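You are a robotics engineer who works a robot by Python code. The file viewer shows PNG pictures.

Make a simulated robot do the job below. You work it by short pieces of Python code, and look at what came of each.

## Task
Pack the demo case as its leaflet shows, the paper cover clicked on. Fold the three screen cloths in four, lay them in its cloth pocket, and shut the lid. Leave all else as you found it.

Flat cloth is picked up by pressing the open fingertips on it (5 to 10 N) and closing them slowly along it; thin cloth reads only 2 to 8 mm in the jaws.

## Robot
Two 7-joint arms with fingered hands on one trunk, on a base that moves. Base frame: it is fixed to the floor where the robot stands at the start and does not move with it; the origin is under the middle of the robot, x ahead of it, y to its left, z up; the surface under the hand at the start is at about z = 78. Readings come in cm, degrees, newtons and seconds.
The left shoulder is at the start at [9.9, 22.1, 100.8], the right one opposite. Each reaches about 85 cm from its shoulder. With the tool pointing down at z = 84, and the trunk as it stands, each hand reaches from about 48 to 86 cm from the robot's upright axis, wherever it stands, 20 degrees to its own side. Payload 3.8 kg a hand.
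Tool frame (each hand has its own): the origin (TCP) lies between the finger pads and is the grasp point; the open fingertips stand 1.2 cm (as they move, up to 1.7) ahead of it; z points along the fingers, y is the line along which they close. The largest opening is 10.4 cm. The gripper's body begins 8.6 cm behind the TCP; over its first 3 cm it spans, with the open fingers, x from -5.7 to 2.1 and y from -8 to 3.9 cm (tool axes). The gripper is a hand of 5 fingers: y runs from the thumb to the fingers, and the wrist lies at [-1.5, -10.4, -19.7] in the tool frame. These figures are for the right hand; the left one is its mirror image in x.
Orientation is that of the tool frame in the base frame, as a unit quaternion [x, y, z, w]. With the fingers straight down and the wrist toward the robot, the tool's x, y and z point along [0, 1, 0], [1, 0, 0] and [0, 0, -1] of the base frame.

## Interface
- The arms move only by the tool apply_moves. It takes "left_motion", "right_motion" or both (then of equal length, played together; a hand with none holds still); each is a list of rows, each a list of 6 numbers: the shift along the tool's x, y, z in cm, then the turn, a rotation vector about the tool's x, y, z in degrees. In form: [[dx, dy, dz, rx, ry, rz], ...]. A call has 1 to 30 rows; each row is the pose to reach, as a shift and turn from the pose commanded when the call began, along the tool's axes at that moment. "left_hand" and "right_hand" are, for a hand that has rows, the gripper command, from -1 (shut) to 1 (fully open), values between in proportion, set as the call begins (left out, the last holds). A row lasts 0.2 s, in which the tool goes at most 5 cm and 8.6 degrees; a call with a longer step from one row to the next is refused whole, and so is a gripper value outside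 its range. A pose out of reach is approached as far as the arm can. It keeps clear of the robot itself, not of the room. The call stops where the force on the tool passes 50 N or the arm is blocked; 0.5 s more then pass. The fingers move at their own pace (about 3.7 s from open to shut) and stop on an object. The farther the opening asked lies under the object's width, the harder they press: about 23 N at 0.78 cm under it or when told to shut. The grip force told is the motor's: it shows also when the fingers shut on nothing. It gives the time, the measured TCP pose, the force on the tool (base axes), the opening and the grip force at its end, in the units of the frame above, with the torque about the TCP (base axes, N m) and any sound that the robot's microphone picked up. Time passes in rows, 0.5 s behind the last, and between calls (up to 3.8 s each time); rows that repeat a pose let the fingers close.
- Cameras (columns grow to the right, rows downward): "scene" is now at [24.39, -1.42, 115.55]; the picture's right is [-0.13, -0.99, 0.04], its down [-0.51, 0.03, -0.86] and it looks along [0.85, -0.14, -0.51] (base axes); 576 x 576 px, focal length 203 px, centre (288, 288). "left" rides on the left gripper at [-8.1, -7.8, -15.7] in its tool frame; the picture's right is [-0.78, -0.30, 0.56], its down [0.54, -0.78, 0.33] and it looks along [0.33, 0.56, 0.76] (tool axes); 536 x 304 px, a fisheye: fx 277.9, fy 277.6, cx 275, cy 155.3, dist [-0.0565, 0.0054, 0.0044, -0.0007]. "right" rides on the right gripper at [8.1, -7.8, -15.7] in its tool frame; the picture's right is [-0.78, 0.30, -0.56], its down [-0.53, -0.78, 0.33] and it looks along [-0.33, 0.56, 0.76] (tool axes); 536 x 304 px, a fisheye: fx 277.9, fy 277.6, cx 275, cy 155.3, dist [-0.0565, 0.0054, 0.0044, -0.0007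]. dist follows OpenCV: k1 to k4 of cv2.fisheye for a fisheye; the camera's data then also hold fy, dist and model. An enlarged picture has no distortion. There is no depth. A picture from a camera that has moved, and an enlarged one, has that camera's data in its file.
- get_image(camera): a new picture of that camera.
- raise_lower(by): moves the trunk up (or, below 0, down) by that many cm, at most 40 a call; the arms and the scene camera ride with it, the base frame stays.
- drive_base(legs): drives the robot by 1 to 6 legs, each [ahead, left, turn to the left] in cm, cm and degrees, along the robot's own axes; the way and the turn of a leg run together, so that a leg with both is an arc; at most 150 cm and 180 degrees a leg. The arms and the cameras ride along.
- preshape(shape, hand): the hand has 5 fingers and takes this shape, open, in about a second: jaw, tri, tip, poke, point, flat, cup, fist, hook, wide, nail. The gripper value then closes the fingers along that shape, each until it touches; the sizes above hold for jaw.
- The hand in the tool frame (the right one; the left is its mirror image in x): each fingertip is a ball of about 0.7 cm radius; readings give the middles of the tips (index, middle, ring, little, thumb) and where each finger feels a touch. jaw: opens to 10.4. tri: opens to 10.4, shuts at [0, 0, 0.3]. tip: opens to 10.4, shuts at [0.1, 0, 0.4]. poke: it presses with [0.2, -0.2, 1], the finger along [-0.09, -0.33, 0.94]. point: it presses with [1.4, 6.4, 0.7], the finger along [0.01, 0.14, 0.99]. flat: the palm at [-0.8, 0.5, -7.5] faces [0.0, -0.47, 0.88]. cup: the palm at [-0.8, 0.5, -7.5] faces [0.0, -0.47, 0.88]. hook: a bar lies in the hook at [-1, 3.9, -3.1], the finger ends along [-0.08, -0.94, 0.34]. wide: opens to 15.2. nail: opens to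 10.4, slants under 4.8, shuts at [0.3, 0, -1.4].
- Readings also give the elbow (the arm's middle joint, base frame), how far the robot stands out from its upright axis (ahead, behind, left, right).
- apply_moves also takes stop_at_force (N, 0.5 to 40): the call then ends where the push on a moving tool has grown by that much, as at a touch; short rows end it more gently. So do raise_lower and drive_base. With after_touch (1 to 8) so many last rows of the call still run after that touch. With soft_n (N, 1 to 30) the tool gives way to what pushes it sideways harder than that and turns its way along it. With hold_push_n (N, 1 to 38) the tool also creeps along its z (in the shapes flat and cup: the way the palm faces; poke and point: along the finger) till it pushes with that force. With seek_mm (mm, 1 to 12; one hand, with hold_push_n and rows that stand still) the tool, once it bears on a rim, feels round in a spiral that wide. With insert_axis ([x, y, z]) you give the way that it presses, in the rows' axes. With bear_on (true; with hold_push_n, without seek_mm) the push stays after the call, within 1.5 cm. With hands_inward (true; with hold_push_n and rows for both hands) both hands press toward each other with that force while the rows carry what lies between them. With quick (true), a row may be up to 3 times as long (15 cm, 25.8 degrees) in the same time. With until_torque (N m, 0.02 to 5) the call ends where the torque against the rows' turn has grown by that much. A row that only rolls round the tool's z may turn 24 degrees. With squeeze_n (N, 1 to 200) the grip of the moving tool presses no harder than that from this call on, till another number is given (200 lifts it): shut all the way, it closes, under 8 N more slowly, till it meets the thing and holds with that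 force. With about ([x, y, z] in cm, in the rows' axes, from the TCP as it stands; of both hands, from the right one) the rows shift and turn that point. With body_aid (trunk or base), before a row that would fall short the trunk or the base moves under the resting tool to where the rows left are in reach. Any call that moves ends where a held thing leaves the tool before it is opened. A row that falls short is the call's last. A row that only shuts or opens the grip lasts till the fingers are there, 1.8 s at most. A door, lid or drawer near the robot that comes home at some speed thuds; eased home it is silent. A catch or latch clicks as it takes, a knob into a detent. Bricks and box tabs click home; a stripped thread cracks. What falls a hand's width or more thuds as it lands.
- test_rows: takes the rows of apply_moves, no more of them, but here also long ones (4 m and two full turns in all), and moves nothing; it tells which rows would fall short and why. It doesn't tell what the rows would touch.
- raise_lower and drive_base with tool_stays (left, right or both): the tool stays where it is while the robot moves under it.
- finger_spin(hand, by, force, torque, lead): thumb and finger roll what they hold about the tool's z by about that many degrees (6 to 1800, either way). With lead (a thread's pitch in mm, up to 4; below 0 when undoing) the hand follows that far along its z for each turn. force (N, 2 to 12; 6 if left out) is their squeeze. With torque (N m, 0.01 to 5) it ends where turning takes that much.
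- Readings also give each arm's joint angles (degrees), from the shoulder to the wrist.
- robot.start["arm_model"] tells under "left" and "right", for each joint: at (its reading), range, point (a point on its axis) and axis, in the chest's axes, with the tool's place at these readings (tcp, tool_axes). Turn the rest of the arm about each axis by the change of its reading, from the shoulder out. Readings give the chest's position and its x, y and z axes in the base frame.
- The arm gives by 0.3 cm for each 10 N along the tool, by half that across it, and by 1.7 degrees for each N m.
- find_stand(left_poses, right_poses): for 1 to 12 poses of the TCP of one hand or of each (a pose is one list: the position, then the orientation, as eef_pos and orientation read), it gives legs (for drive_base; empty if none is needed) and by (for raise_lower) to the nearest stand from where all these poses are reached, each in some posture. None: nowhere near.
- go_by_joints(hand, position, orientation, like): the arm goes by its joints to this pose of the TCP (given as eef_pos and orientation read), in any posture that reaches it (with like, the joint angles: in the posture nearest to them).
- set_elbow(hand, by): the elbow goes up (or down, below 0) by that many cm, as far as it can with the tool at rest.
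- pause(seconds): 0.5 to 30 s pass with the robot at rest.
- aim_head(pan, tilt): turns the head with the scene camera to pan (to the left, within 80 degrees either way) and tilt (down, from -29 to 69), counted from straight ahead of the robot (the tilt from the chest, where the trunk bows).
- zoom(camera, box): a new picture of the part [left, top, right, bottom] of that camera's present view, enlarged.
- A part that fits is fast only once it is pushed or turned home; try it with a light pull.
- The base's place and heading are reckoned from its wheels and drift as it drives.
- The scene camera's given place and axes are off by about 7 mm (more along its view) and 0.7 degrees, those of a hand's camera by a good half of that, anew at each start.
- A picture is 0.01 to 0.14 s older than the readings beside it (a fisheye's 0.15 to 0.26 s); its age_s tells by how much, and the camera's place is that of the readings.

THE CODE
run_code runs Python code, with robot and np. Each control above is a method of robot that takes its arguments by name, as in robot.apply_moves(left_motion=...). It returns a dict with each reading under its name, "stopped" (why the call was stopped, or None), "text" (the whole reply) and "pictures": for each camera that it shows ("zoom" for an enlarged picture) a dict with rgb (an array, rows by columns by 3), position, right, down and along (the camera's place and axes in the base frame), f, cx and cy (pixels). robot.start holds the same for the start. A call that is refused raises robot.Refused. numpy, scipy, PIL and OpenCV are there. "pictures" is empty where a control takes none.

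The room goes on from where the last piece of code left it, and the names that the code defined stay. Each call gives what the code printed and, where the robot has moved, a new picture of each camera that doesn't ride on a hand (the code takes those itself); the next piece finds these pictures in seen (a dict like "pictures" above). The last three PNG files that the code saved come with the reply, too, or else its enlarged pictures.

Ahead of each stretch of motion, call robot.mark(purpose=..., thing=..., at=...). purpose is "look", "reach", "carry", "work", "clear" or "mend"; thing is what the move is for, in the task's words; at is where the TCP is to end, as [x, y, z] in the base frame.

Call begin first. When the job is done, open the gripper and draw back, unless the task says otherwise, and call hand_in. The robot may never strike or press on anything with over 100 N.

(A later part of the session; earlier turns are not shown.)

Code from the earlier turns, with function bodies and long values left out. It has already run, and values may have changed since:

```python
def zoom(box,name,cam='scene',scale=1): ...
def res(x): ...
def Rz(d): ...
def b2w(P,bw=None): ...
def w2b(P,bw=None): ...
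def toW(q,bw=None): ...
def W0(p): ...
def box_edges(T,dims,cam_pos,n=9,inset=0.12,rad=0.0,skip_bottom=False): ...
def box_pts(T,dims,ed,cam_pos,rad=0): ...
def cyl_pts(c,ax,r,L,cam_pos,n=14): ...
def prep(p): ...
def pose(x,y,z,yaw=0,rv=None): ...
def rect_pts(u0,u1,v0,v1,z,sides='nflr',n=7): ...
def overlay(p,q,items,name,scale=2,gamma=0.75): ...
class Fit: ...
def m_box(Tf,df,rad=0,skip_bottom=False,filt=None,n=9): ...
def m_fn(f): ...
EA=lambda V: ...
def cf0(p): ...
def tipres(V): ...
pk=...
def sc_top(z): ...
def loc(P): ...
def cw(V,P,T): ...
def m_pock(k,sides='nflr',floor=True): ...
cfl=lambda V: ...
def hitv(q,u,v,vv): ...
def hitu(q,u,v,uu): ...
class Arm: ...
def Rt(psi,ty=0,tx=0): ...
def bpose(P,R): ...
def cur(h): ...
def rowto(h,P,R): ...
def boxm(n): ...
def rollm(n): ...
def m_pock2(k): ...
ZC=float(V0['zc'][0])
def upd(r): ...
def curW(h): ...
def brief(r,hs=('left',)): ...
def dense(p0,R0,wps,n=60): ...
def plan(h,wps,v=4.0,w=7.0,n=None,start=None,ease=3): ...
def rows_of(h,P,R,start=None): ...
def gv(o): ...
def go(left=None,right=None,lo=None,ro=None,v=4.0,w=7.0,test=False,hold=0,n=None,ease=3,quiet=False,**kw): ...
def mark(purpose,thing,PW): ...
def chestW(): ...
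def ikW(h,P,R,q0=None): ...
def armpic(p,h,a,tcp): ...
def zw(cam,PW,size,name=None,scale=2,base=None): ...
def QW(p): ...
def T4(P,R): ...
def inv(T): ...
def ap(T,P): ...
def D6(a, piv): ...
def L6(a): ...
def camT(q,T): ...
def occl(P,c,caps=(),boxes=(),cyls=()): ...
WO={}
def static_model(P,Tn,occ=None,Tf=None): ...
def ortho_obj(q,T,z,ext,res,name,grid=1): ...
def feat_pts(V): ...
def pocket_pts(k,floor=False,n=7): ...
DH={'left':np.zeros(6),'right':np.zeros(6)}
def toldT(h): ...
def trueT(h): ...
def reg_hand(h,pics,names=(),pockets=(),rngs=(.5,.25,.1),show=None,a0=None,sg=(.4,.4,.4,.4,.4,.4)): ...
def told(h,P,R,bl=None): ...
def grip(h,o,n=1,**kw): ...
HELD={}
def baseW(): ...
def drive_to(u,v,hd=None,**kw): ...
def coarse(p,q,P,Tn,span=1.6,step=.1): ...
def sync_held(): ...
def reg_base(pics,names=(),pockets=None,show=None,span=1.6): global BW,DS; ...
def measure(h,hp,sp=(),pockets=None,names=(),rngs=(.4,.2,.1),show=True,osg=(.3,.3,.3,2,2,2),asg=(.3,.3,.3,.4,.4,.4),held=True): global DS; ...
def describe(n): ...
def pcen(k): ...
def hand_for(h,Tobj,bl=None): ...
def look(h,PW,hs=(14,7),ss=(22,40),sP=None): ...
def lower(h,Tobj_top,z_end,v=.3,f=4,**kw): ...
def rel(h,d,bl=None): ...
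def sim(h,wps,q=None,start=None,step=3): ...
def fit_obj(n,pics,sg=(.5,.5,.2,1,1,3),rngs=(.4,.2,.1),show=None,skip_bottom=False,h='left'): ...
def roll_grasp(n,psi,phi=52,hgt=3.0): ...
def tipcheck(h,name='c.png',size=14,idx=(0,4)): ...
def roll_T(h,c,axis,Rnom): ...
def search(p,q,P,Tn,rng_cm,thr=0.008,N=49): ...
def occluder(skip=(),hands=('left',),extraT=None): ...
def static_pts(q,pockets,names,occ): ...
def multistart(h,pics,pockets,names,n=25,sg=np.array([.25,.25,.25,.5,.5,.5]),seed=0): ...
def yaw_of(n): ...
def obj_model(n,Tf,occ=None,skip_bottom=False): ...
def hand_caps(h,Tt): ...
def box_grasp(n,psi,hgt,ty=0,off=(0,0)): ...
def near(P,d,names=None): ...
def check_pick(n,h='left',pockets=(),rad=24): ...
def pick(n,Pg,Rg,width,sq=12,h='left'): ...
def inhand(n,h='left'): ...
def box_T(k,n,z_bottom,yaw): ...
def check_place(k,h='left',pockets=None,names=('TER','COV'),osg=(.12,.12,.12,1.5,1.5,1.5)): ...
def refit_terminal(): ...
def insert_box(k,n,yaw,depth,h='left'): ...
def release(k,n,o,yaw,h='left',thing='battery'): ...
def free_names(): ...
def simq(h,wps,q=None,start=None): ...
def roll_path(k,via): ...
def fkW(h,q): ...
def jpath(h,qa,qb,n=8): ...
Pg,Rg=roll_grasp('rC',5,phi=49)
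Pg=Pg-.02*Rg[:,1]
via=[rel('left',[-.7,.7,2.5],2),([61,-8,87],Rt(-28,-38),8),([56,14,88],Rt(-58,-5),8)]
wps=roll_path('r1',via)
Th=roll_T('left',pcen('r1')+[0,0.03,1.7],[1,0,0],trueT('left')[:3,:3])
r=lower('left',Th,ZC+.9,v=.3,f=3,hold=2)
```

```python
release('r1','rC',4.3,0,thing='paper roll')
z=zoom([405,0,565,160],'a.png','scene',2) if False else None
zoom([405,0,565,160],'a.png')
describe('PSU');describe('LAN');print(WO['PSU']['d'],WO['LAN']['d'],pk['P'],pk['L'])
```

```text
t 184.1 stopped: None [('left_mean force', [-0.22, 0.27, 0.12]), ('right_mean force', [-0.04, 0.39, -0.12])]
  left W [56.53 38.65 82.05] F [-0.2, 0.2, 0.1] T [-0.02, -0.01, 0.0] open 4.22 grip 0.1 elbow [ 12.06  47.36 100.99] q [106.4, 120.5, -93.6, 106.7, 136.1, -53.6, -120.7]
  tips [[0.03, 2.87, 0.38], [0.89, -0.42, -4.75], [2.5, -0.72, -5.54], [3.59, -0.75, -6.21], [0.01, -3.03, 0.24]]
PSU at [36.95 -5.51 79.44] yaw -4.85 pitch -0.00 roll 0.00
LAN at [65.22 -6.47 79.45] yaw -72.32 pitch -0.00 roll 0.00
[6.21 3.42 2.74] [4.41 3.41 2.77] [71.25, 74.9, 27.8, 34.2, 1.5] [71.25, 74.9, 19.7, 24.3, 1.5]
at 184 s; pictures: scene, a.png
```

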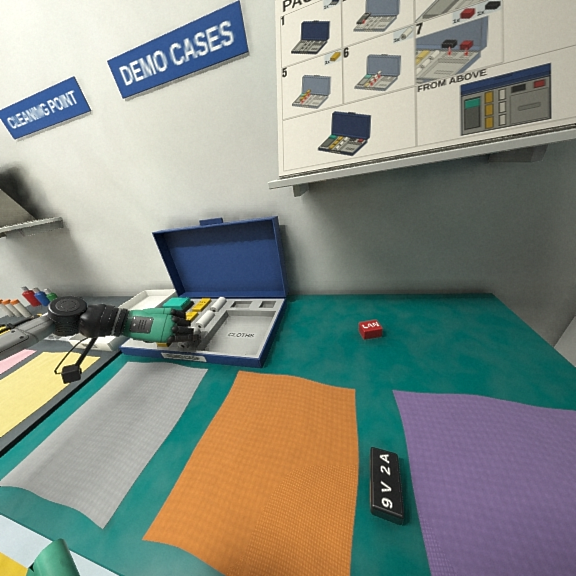

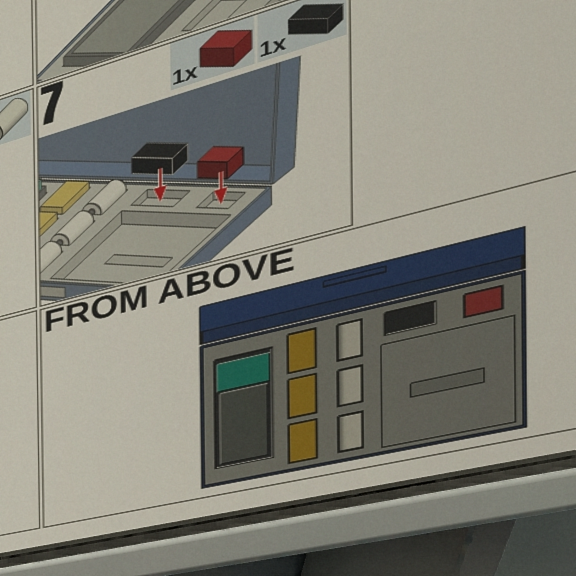

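```python
Pg,Rg=box_grasp('PSU',-94.85,2.15);pre=Pg+[0,0,5]
wps=[rel('left',[-.5,0,5],3),([48,18,89],Rt(-88,15),8),told('left',pre,Rg)]
go(left=wps+[told('left',Pg,Rg)],test=True);q=sim('left',wps+[told('left',Pg,Rg)])
wps2=[(pre,Rg,3),([52,12,88],Rt(-45),8),([72,30.5,87],Rt(0),2),([73.1,31.2,83.5],Rt(0))]
go(left=wps+[told('left',Pg,Rg)]+wps2,test=True);q=sim('left',wps2,q=q,start=(Pg,Rg))
```

```text
17 rows: every row is in reach
left 
   [54.8 35.4 87.4] [ 120.  122.  -91.  113.  124.  -65. -100.] err 0.01 elbow [12. 47. 98.] wrist [ 44.  46. 104.]
   [50.7 24.9 88.3] [111. 116. -81. 128. 121. -64. -72.] err 0.01 elbow [ 14.  48. 101.] wrist [ 44.  35. 107.]
   [46.3 14.4 88.3] [102. 105. -69. 137. 118. -63. -47.] err 0.02 elbow [ 20.  47. 102.] wrist [ 43.  25. 108.]
   [41.5  4.2 86.8] [ 90.  85. -58. 143. 107. -63. -22.] err 0.0 elbow [ 30.  45. 101.] wrist [ 41.  15. 107.]
   [36.9 -5.5 84. ] [ 89.  59. -64. 140.  91. -66.  -1.] err 0.0 elbow [39. 37. 96.] wrist [ 39.   5. 104.]
   [36.8 -5.7 80.3] [ 83.  60. -67. 140.  84. -64.  -2.] err 0.0 elbow [38. 37. 95.] wrist [ 39.   4. 100.]
32 rows: every row is in reach
left 
   [39.1 -3.  85.9] [ 89.  66. -60. 141.  94. -67.   2.] err 0.0 elbow [37. 39. 97.] wrist [ 40.   7. 106.]
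   [45.3  4.2 86.9] [ 85.  83. -53. 140.  95. -64.   6.] err 0.0 elbow [ 30.  44. 100.] wrist [ 43.  14. 107.]
   [51.9 11.6 87.7] [ 80.  93. -49. 134.  92. -62.  12.] err 0.01 elbow [ 26.  46. 102.] wrist [ 46.  20. 107.]
   [60.1 19.5 87.6] [ 77.  93. -48. 120.  85. -63.  20.] err 0.0 elbow [ 26.  46. 102.] wrist [ 51.  26. 107.]
   [68.7 27.4 87.2] [ 78.  84. -48. 101.  74. -69.  26.] err 0.0 elbow [ 30.  45. 100.] wrist [ 59.  30. 107.]
   [73.1 31.2 83.5] [ 78.  79. -51.  89.  68. -65.  26.] err 0.0 elbow [32. 43. 98.] wrist [ 63.  33. 103.]
at 184 s; pictures: scene
```

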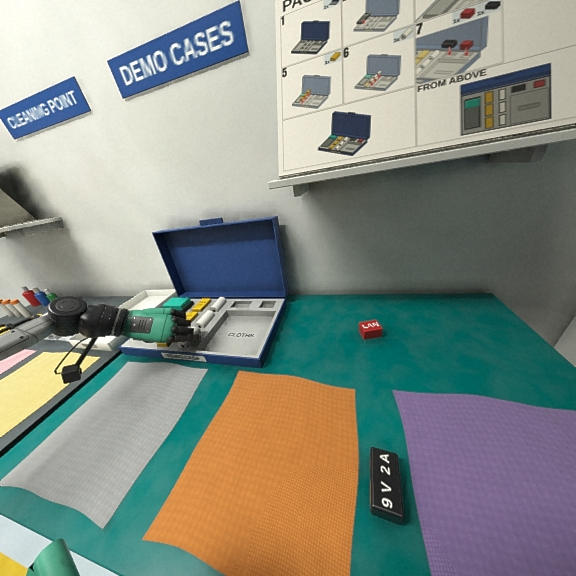

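```python
mark('reach','power supply',Pg)
r=go(left=wps,lo=6)
r=upd(robot.preshape(shape='tri',hand='left'));brief(r)
G,hp,sp=check_pick('PSU');G.show(hp[0],'a.png');G.show(sp[0],'b.png');describe('PSU')
```

```text
t 187.8 stopped: None []
  left W [36.86 -5.7  85.1 ] F [0.0, 0.2, -0.1] T [-0.04, 0.0, 0.01] open 5.92 grip 0.1 elbow [39.57 36.3  97.01] q [91.5, 58.3, -64.5, 139.6, 93.2, -67.6, 0.3]
t 188.7 stopped: None []
  left W [36.85 -5.67 85.09] F [0.0, 0.0, -0.1] T [-0.01, 0.0, 0.01] open 9.4 grip 0.0 elbow [39.47 36.33 97.  ] q [91.5, 58.5, -64.4, 139.6, 93.2, -67.5, 0.2]
multistart [(136, [0.15, -0.0, 0.36, -0.24, -0.25, 0.39]), (136, [0.15, -0.01, 0.36, -0.24, -0.25, 0.39])] worst 136
a [ 0.14  0.01  0.35 -0.37 -0.41  0.48] +- [0.04 0.04 0.03 0.32 0.33 0.19]
s [-0.02  0.1   0.09 -0.16  0.03  0.  ] +- [0.05 0.04 0.07 0.07 0.07 0.07]
[('l:PSU', 80, 0.014), ('l:PSU', 80, 0.007), ('s:PSU', 54, 0.003)]
PSU at [36.95 -5.51 79.44] yaw -4.85 pitch -0.00 roll 0.00
at 189 s; pictures: scene, a.png, b.png
```

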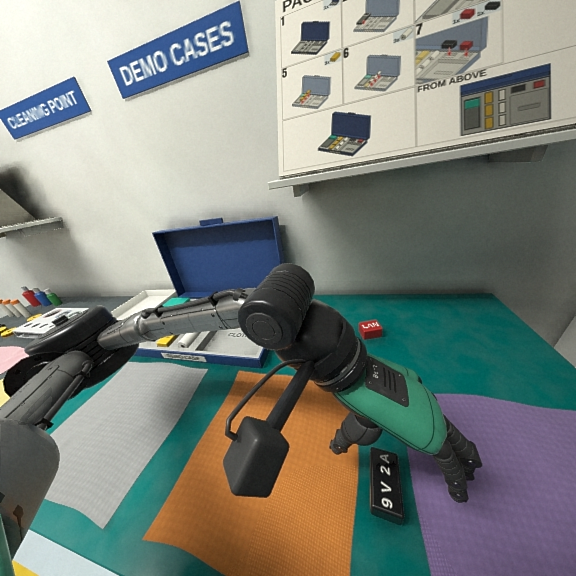

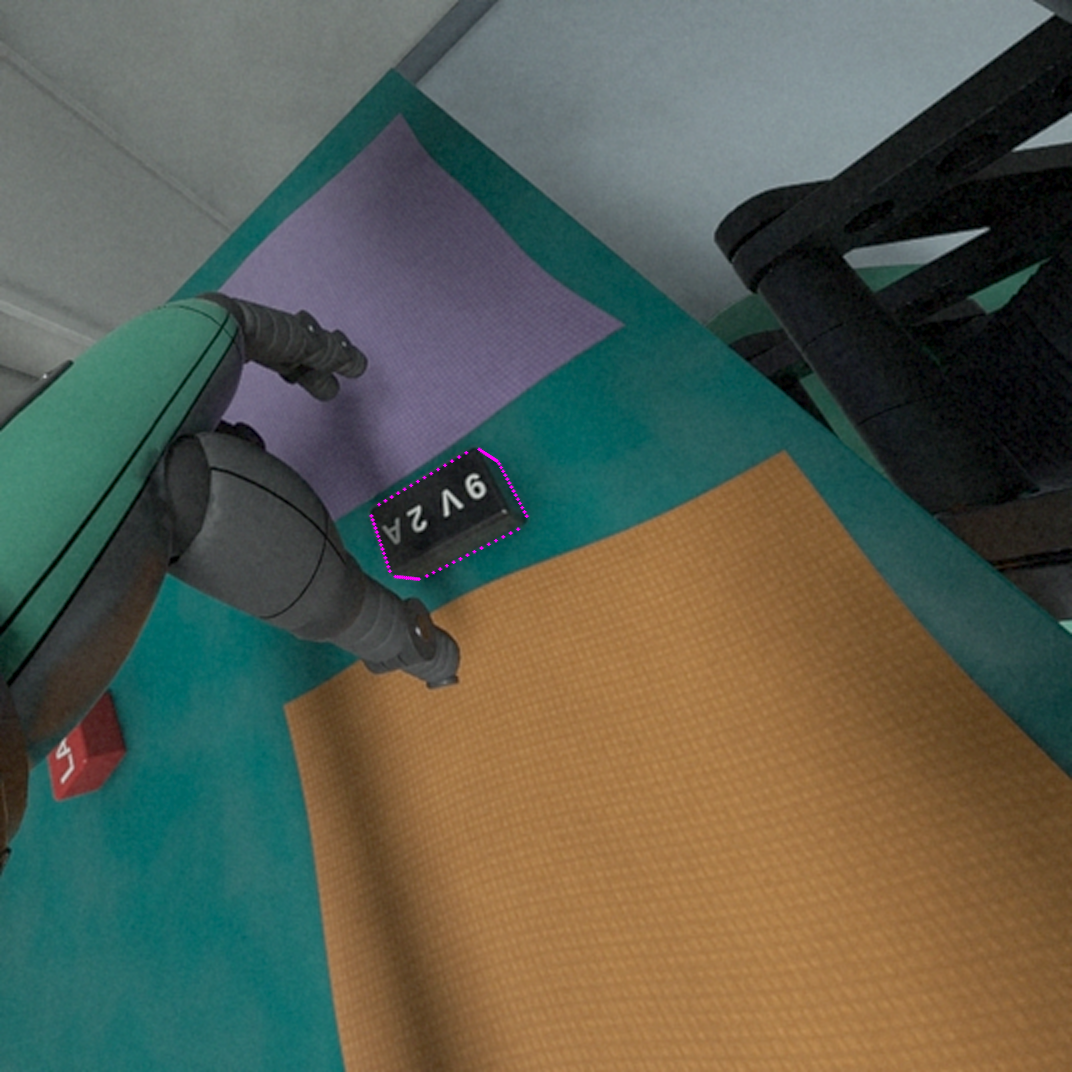

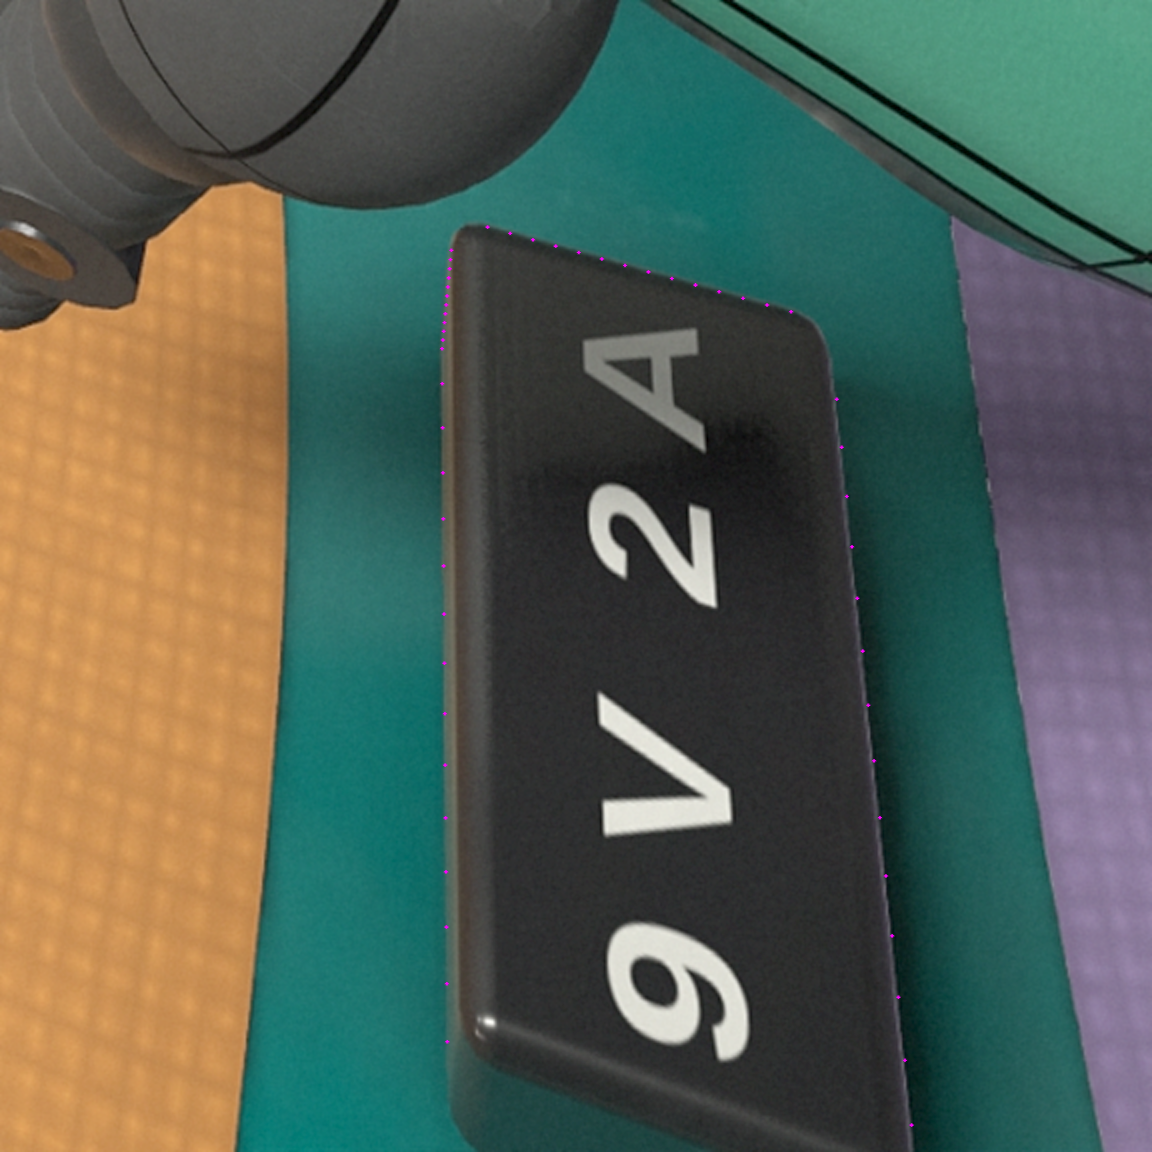

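```python
Pg,Rg=box_grasp('PSU',-94.85,2.1)
r=go(left=[told('left',Pg,Rg)],v=1.2,stop_at_force=4,lo=5.5);assert not r['stopped']
r=grip('left',3.42-1.2,squeeze_n=12)
HELD['left']=('PSU',inv(trueT('left'))@WO['PSU']['T']);G=inhand('PSU')
Th=box_T('P','PSU',ZC+.6,90);Tu=Th.copy();Tu[:3,3]+=[-2,-1.5,3.5]
wps=[rel('left',[0,0,5],3),([52,12,88],Rt(-45),8),hand_for('left',Tu,2.5),hand_for('left',Th)]
print(wps[-1]);go(left=wps,test=True);
```

```text
t 191.6 stopped: None []
  left W [36.85 -5.61 80.13] F [0.1, -0.1, 0.2] T [0.02, 0.02, 0.01] open 5.46 grip 0.1 elbow [38.45 37.13 95.1 ] q [84.8, 60.3, -68.8, 140.5, 84.9, -62.3, -2.2]
t 192.9 stopped: None [('left_mean force', [0.08, -0.04, 0.17]), ('left_touch', [[-0.89, 1.71, 0.33], [0.81, 1.69, 0.32], None, None, [0.01, -1.67, 0.26]]), ('right_mean force', [0.12, 0.3, 0.02])]
  left W [36.85 -5.61 80.12] F [0.2, -0.2, 0.1] T [0.0, 0.02, 0.02] open 3.12 grip 11.8 elbow [38.45 37.13 95.1 ] q [84.8, 60.3, -68.8, 140.6, 84.8, -62.2, -2.2]
  tips [[-0.88, 2.14, 0.43], [0.81, 2.16, 0.27], [2.44, -0.61, -6.14], [3.68, -0.71, -6.63], [-0.01, -2.16, 0.23]]
a [ 0.14  0.03  0.35 -0.37 -0.41  0.47] +- [0.05 0.04 0.05 0.05 0.05 0.05]
s [-0.03  0.04  0.09 -0.19  0.04 -0.01] +- [0.08 0.06 0.08 0.07 0.08 0.08]
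o [-0.04 -0.27  0.04  0.25  0.02  0.09] +- [0.01 0.03 0.05 0.6  0.55 0.44]
[('l:PSU', 39, 0.008), ('s:PSU', 8, 0.005)]
in hand [-0.08  0.17  0.99]
PSU at [36.89 -5.75 79.48] yaw -4.76 pitch -0.02 roll 0.25
(array([72.81, 31.28, 83.61]), array([[ 0.01,  1.  ,  0.  ],
       [ 1.  , -0.01,  0.01],
       [ 0.01,  0.  , -1.  ]]))
18 rows: every row is in reach
left
at 193 s; pictures: scene, 565_zoom.png, 566_zoom.png
```

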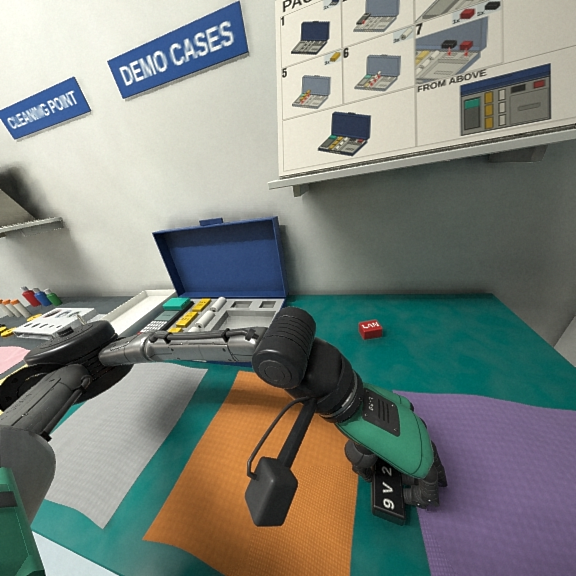

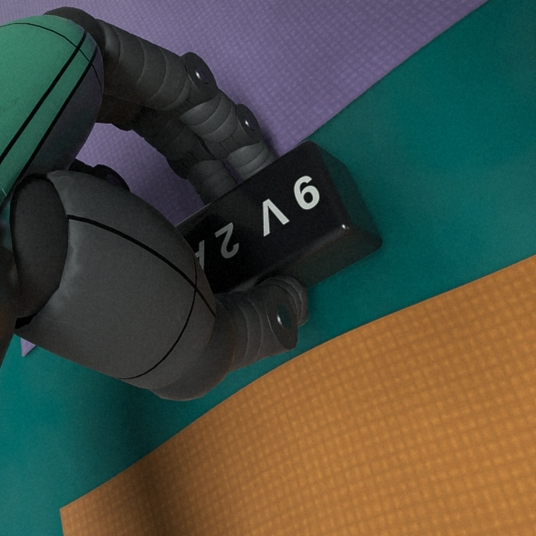

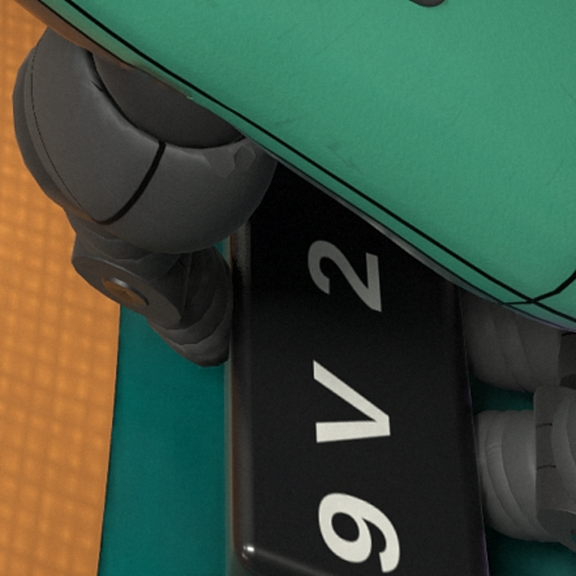

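```python
mark('carry','power supply',wps[-1][0]-[0,0,2])
r=go(left=wps,hold=2)
sync_held();G=check_place('P')
```

```text
t 197.1 stopped: None [('left_mean force', [0.23, 0.07, -1.04]), ('left_touch', [[-0.89, 1.67, 0.38], [0.88, 1.78, 0.33], None, None, [0.0, -1.65, 0.32]]), ('right_mean force', [-0.04, 0.0, -0.15])]
  left W [72.72 31.33 83.61] F [-0.1, 0.0, -1.0] T [-0.01, -0.01, 0.01] open 3.04 grip 11.5 elbow [31.46 43.61 99.5 ] q [87.7, 80.5, -62.6, 90.2, 70.7, -63.5, 26.7]
multistart [(131, [0.09, 0.16, 0.31, -0.29, -0.38, 0.16]), (131, [0.09, 0.16, 0.31, -0.29, -0.38, 0.15])] worst 59
a [ 0.08  0.16  0.32 -0.25 -0.48  0.14] +- [0.01 0.01 0.03 0.09 0.16 0.05]
s [-0.03 -0.04  0.13 -0.    0.1   0.01] +- [0.04 0.04 0.05 0.03 0.04 0.03]
o [-0.06  0.08  0.03 -1.8  -0.44 -0.43] +- [0.01 0.02 0.03 0.52 0.32 0.32]
[('l:P', 11, 0.021), ('l:L', 28, 0.014), ('l:C', 29, 0.012), ('l:TER', 12, 0.003), ('l:B2', 31, 0.034), ('l:B1', 14, 0.014), ('l:rA', 8, 0.151), ('l:rB', 23, 0.035), ('l:rC', 15, 0.088), ('l:PSU', 39, 0.063), ('l:P', 11, 0.007), ('l:L', 13, 0.005), ('l:C', 9, 0.02), ('l:rA', 6, 0.053), ('l:rB', 3, 0.041), ('l:PSU', 41, 0.011), ('s:P', 16, 0.02), ('s:C', 10, 0.017), ('s:rA', 5, 0.02), ('s:PSU', 61, 0.014), ('s:P', 16, 0.011), ('s:L', 28, 0.004), ('s:C', 40, 0.017), ('s:TER', 7, 0.101), ('s:COV', 6, 0.065), ('s:B3', 37, 0.044), ('s:B2', 18, 0.014), ('s:rA', 21, 0.072), ('s:rB', 23, 0.034), ('s:rC', 7, 0.019), ('s:PSU', 61, 0.025)]
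in hand [-0.14  0.09  0.96]
PSU at [72.89 31.35 82.97] yaw 89.30 pitch 0.52 roll -1.74
pocket [73.13 31.22 80.99]
at 197 s; pictures: scene, a.png, b.png
```

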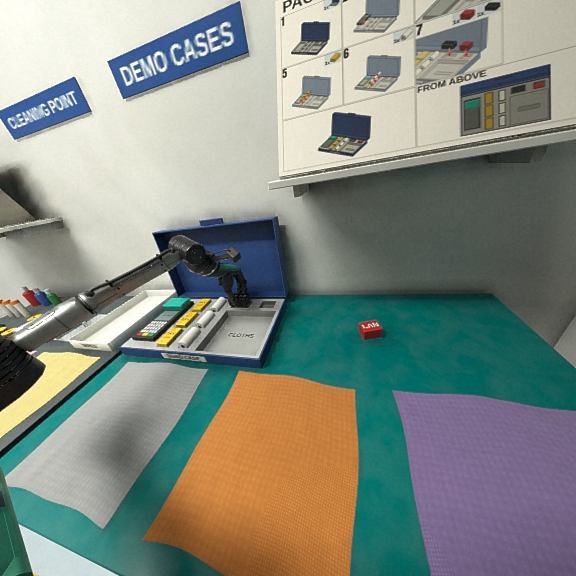

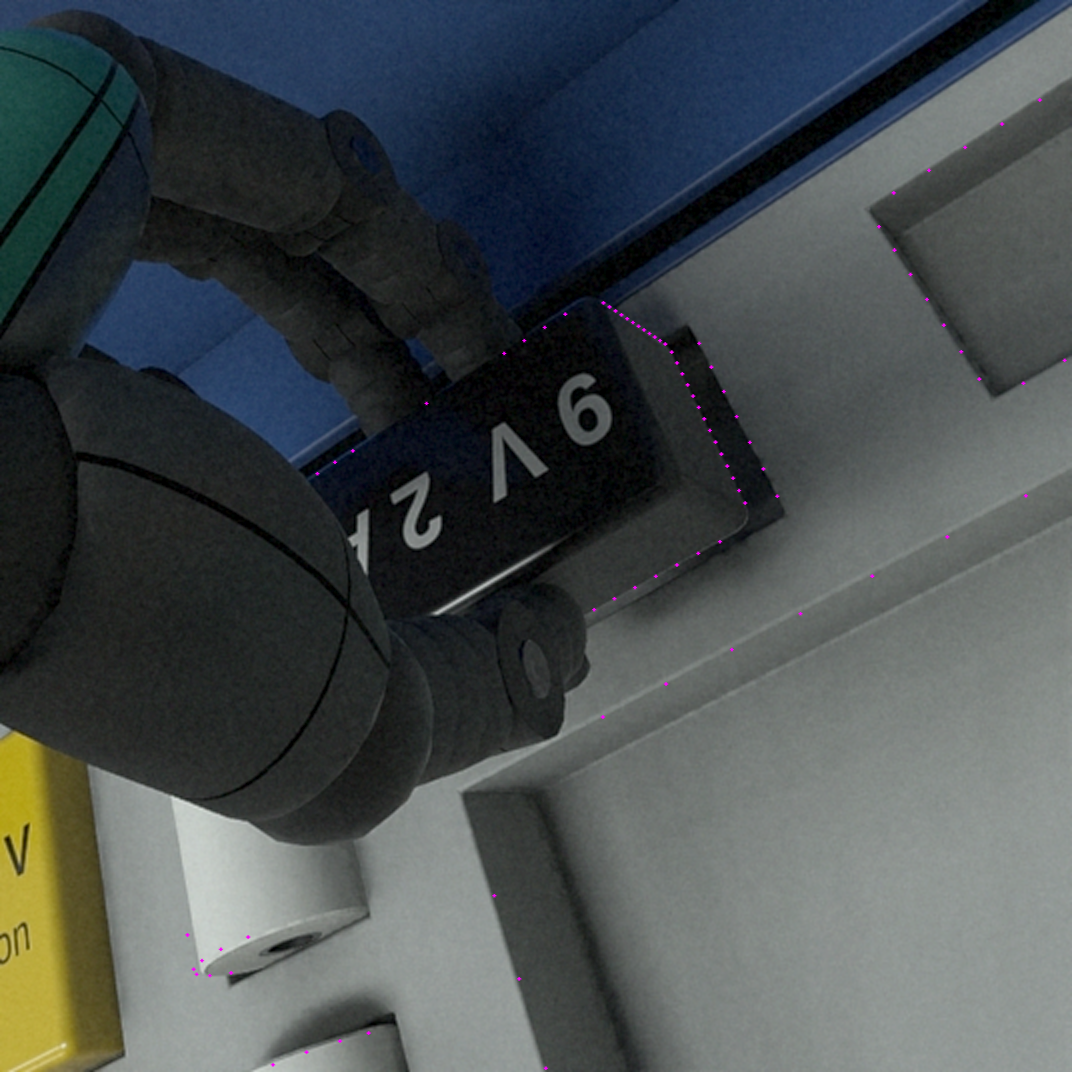

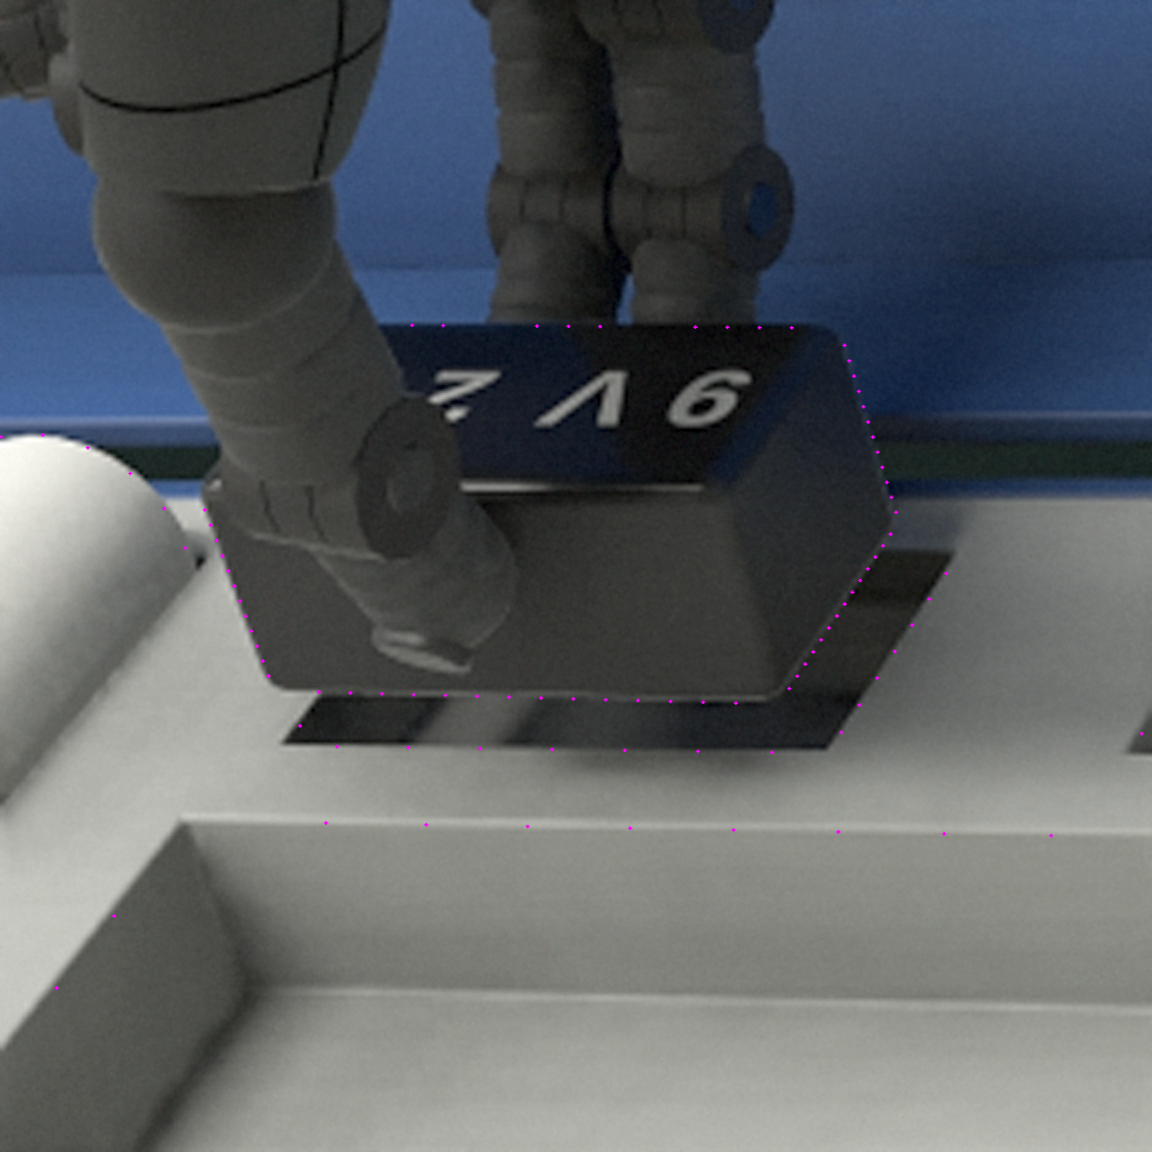

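```python
print(hand_for('left',box_T('P','PSU',ZC+.25,90))[0])
r=insert_box('P','PSU',90,1.25)
sync_held();describe('PSU')
zw('scene',pcen('P')+[0,0,1],13,'b.png');zw('left',pcen('P')+[0,0,1],14,'a.png');
```

```text
[72.98 31.21 83.25]
t 199.8 stopped: stopped in row 10 (left hand): the force on the tool changed by as much as was asked; the commanded pose now lies on the row's line, as far along as the tool got [('left_touch', [[-0.9, 1.78, 0.66], [0.91, 1.66, 0.34], None, None, [0.01, -1.71, 0.24]])]
  left W [73.08 31.18 81.93] F [-0.3, 0.2, 1.1] T [0.0, -0.05, 0.02] open 3.04 grip 12.1 elbow [31.99 43.24 99.11] q [86.4, 79.0, -63.0, 88.2, 70.6, -62.9, 26.9]
PSU at [73.23 31.19 81.29] yaw 89.86 pitch -0.05 roll -0.43
at 200 s; pictures: scene, b.png, a.png
```

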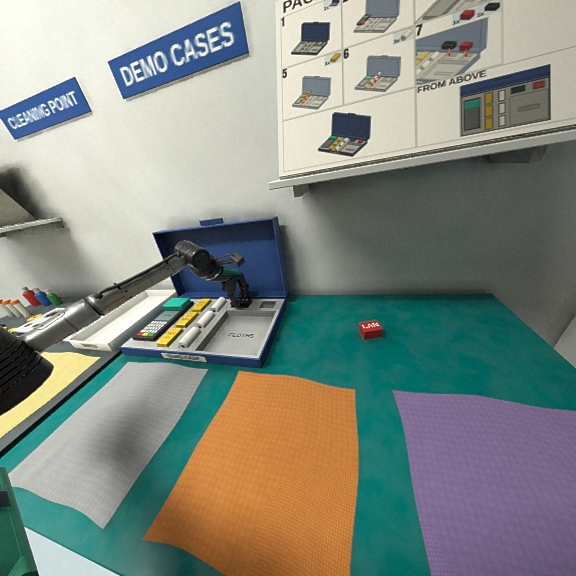

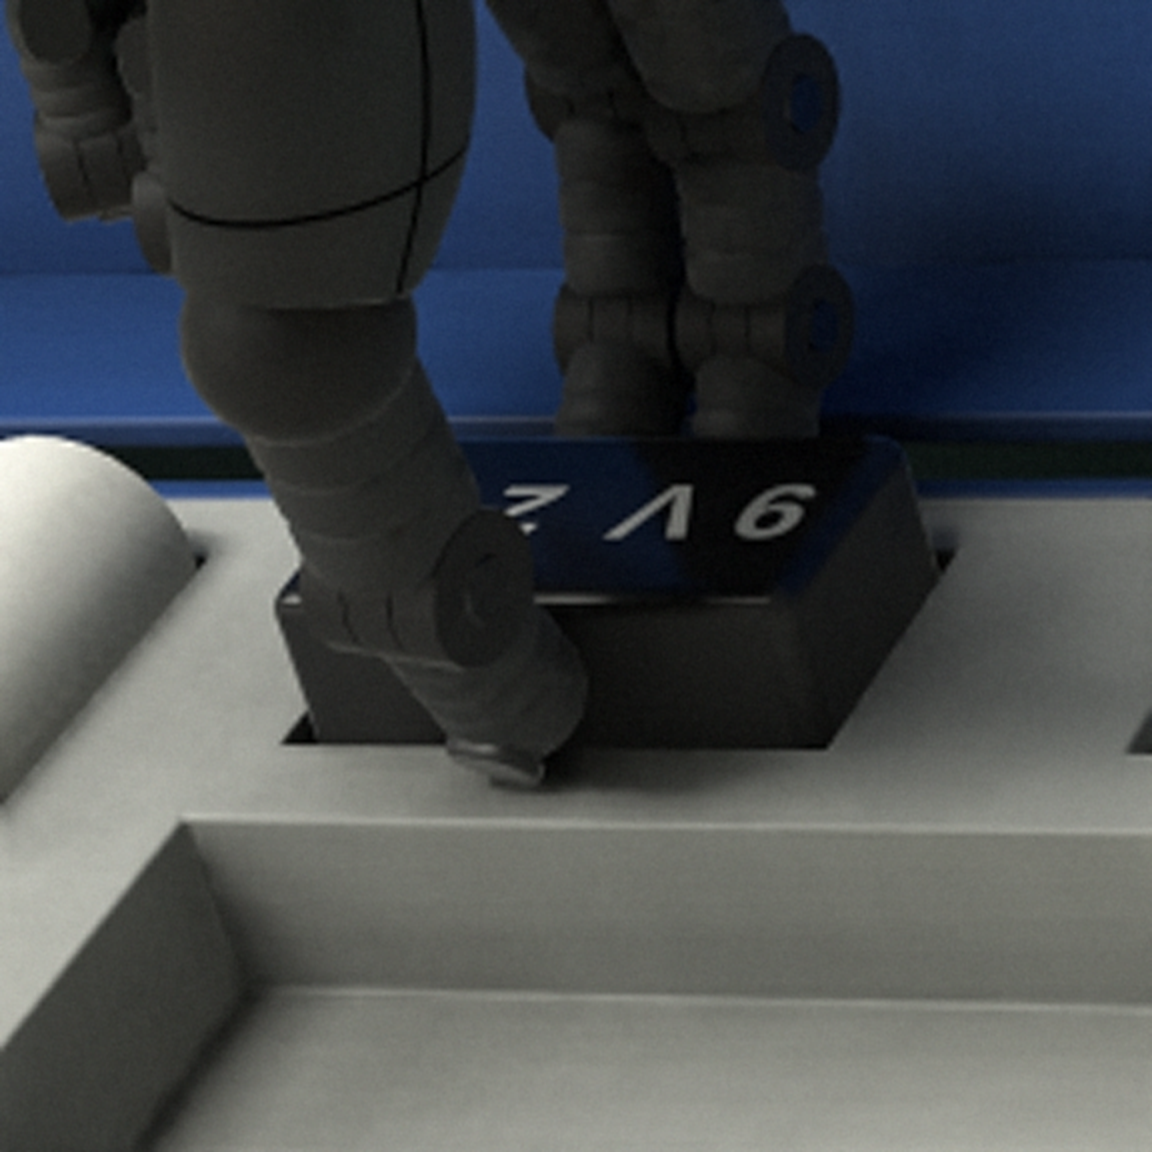

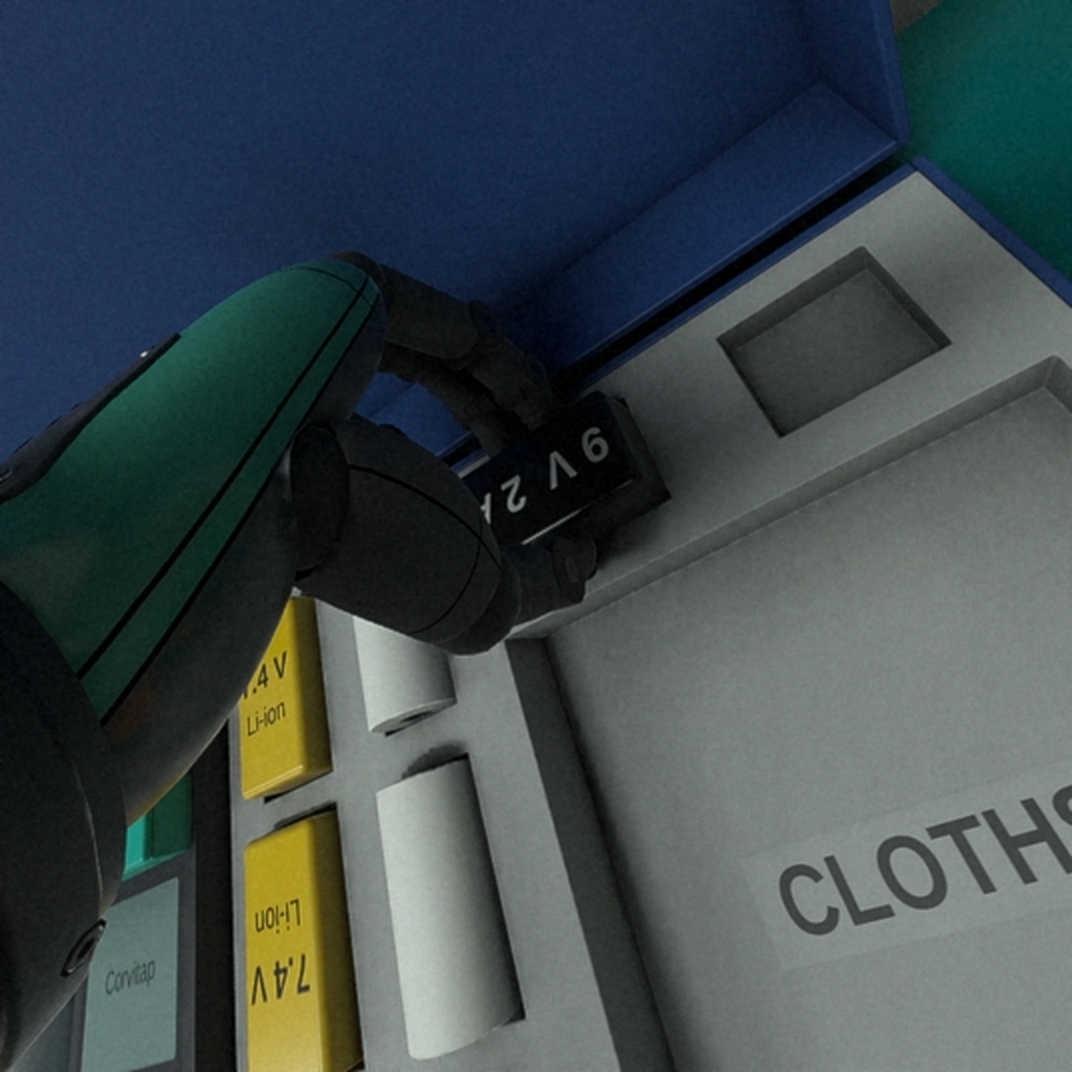

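```python
release('P','PSU',4.4,90,thing='power supply')
Pg,Rg=box_grasp('LAN',17.68,2.15);pre=Pg+[0,0,4.5]
wps=[rel('left',[-.3,0,4.5],3),([66,15,87.5],Rt(8),8),told('left',pre,Rg)]
go(left=wps,test=True)
mark('reach','LAN adapter',Pg)
r=go(left=wps[:],lo=5.3,hold=2)
G,hp,sp=check_pick('LAN');G.show(hp[0],'a.png');G.show(sp[0],'b.png');describe('LAN')
```

```text
t 201.3 stopped: None [('left_mean force', [-1.26, -0.27, 1.33]), ('left_touch', [[-0.57, 3.74, 0.63], [0.74, 3.7, 0.62], None, None, None]), ('right_mean force', [-0.02, 0.04, -0.16])]
  left W [72.98 31.2  82.02] F [-2.8, -0.5, 2.1] T [0.03, -0.04, 0.04] open 4.56 grip 0.1 elbow [32.01 43.34 99.09] q [86.4, 79.1, -63.0, 88.3, 70.5, -63.0, 27.0]
  tips [[-0.76, 2.99, 0.41], [0.8, 2.9, 0.31], [2.53, -0.67, -5.54], [3.68, -0.8, -6.5], [0.03, -2.96, 0.31]]
13 rows: every row is in reach
left 
t 204.8 stopped: None [('left_mean force', [0.16, 0.17, -0.19]), ('right_mean force', [-0.18, 0.41, -0.12])]
  left W [65.21 -6.63 84.66] F [0.1, 0.2, -0.2] T [-0.02, 0.0, 0.0] open 5.32 grip 0.0 elbow [45.43 22.24 96.9 ] q [98.0, 28.7, -71.3, 93.4, 43.6, -104.8, 85.6]
multistart [(111, [0.1, 0.01, 0.21, 0.32, 0.17, 0.09]), (111, [0.1, 0.01, 0.21, 0.32, 0.17, 0.09])] worst 55
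a [ 0.11 -0.02  0.24  0.52  0.28  0.16] +- [0.04 0.04 0.04 0.35 0.33 0.25]
s [ 0.01 -0.03  0.11  0.01  0.08  0.03] +- [0.06 0.05 0.06 0.07 0.06 0.07]
[('l:LAN', 67, 0.012), ('l:LAN', 67, 0.007), ('s:LAN', 69, 0.005)]
LAN at [65.22 -6.47 79.45] yaw -72.32 pitch -0.00 roll 0.00
at 205 s; pictures: scene, a.png, b.png
```

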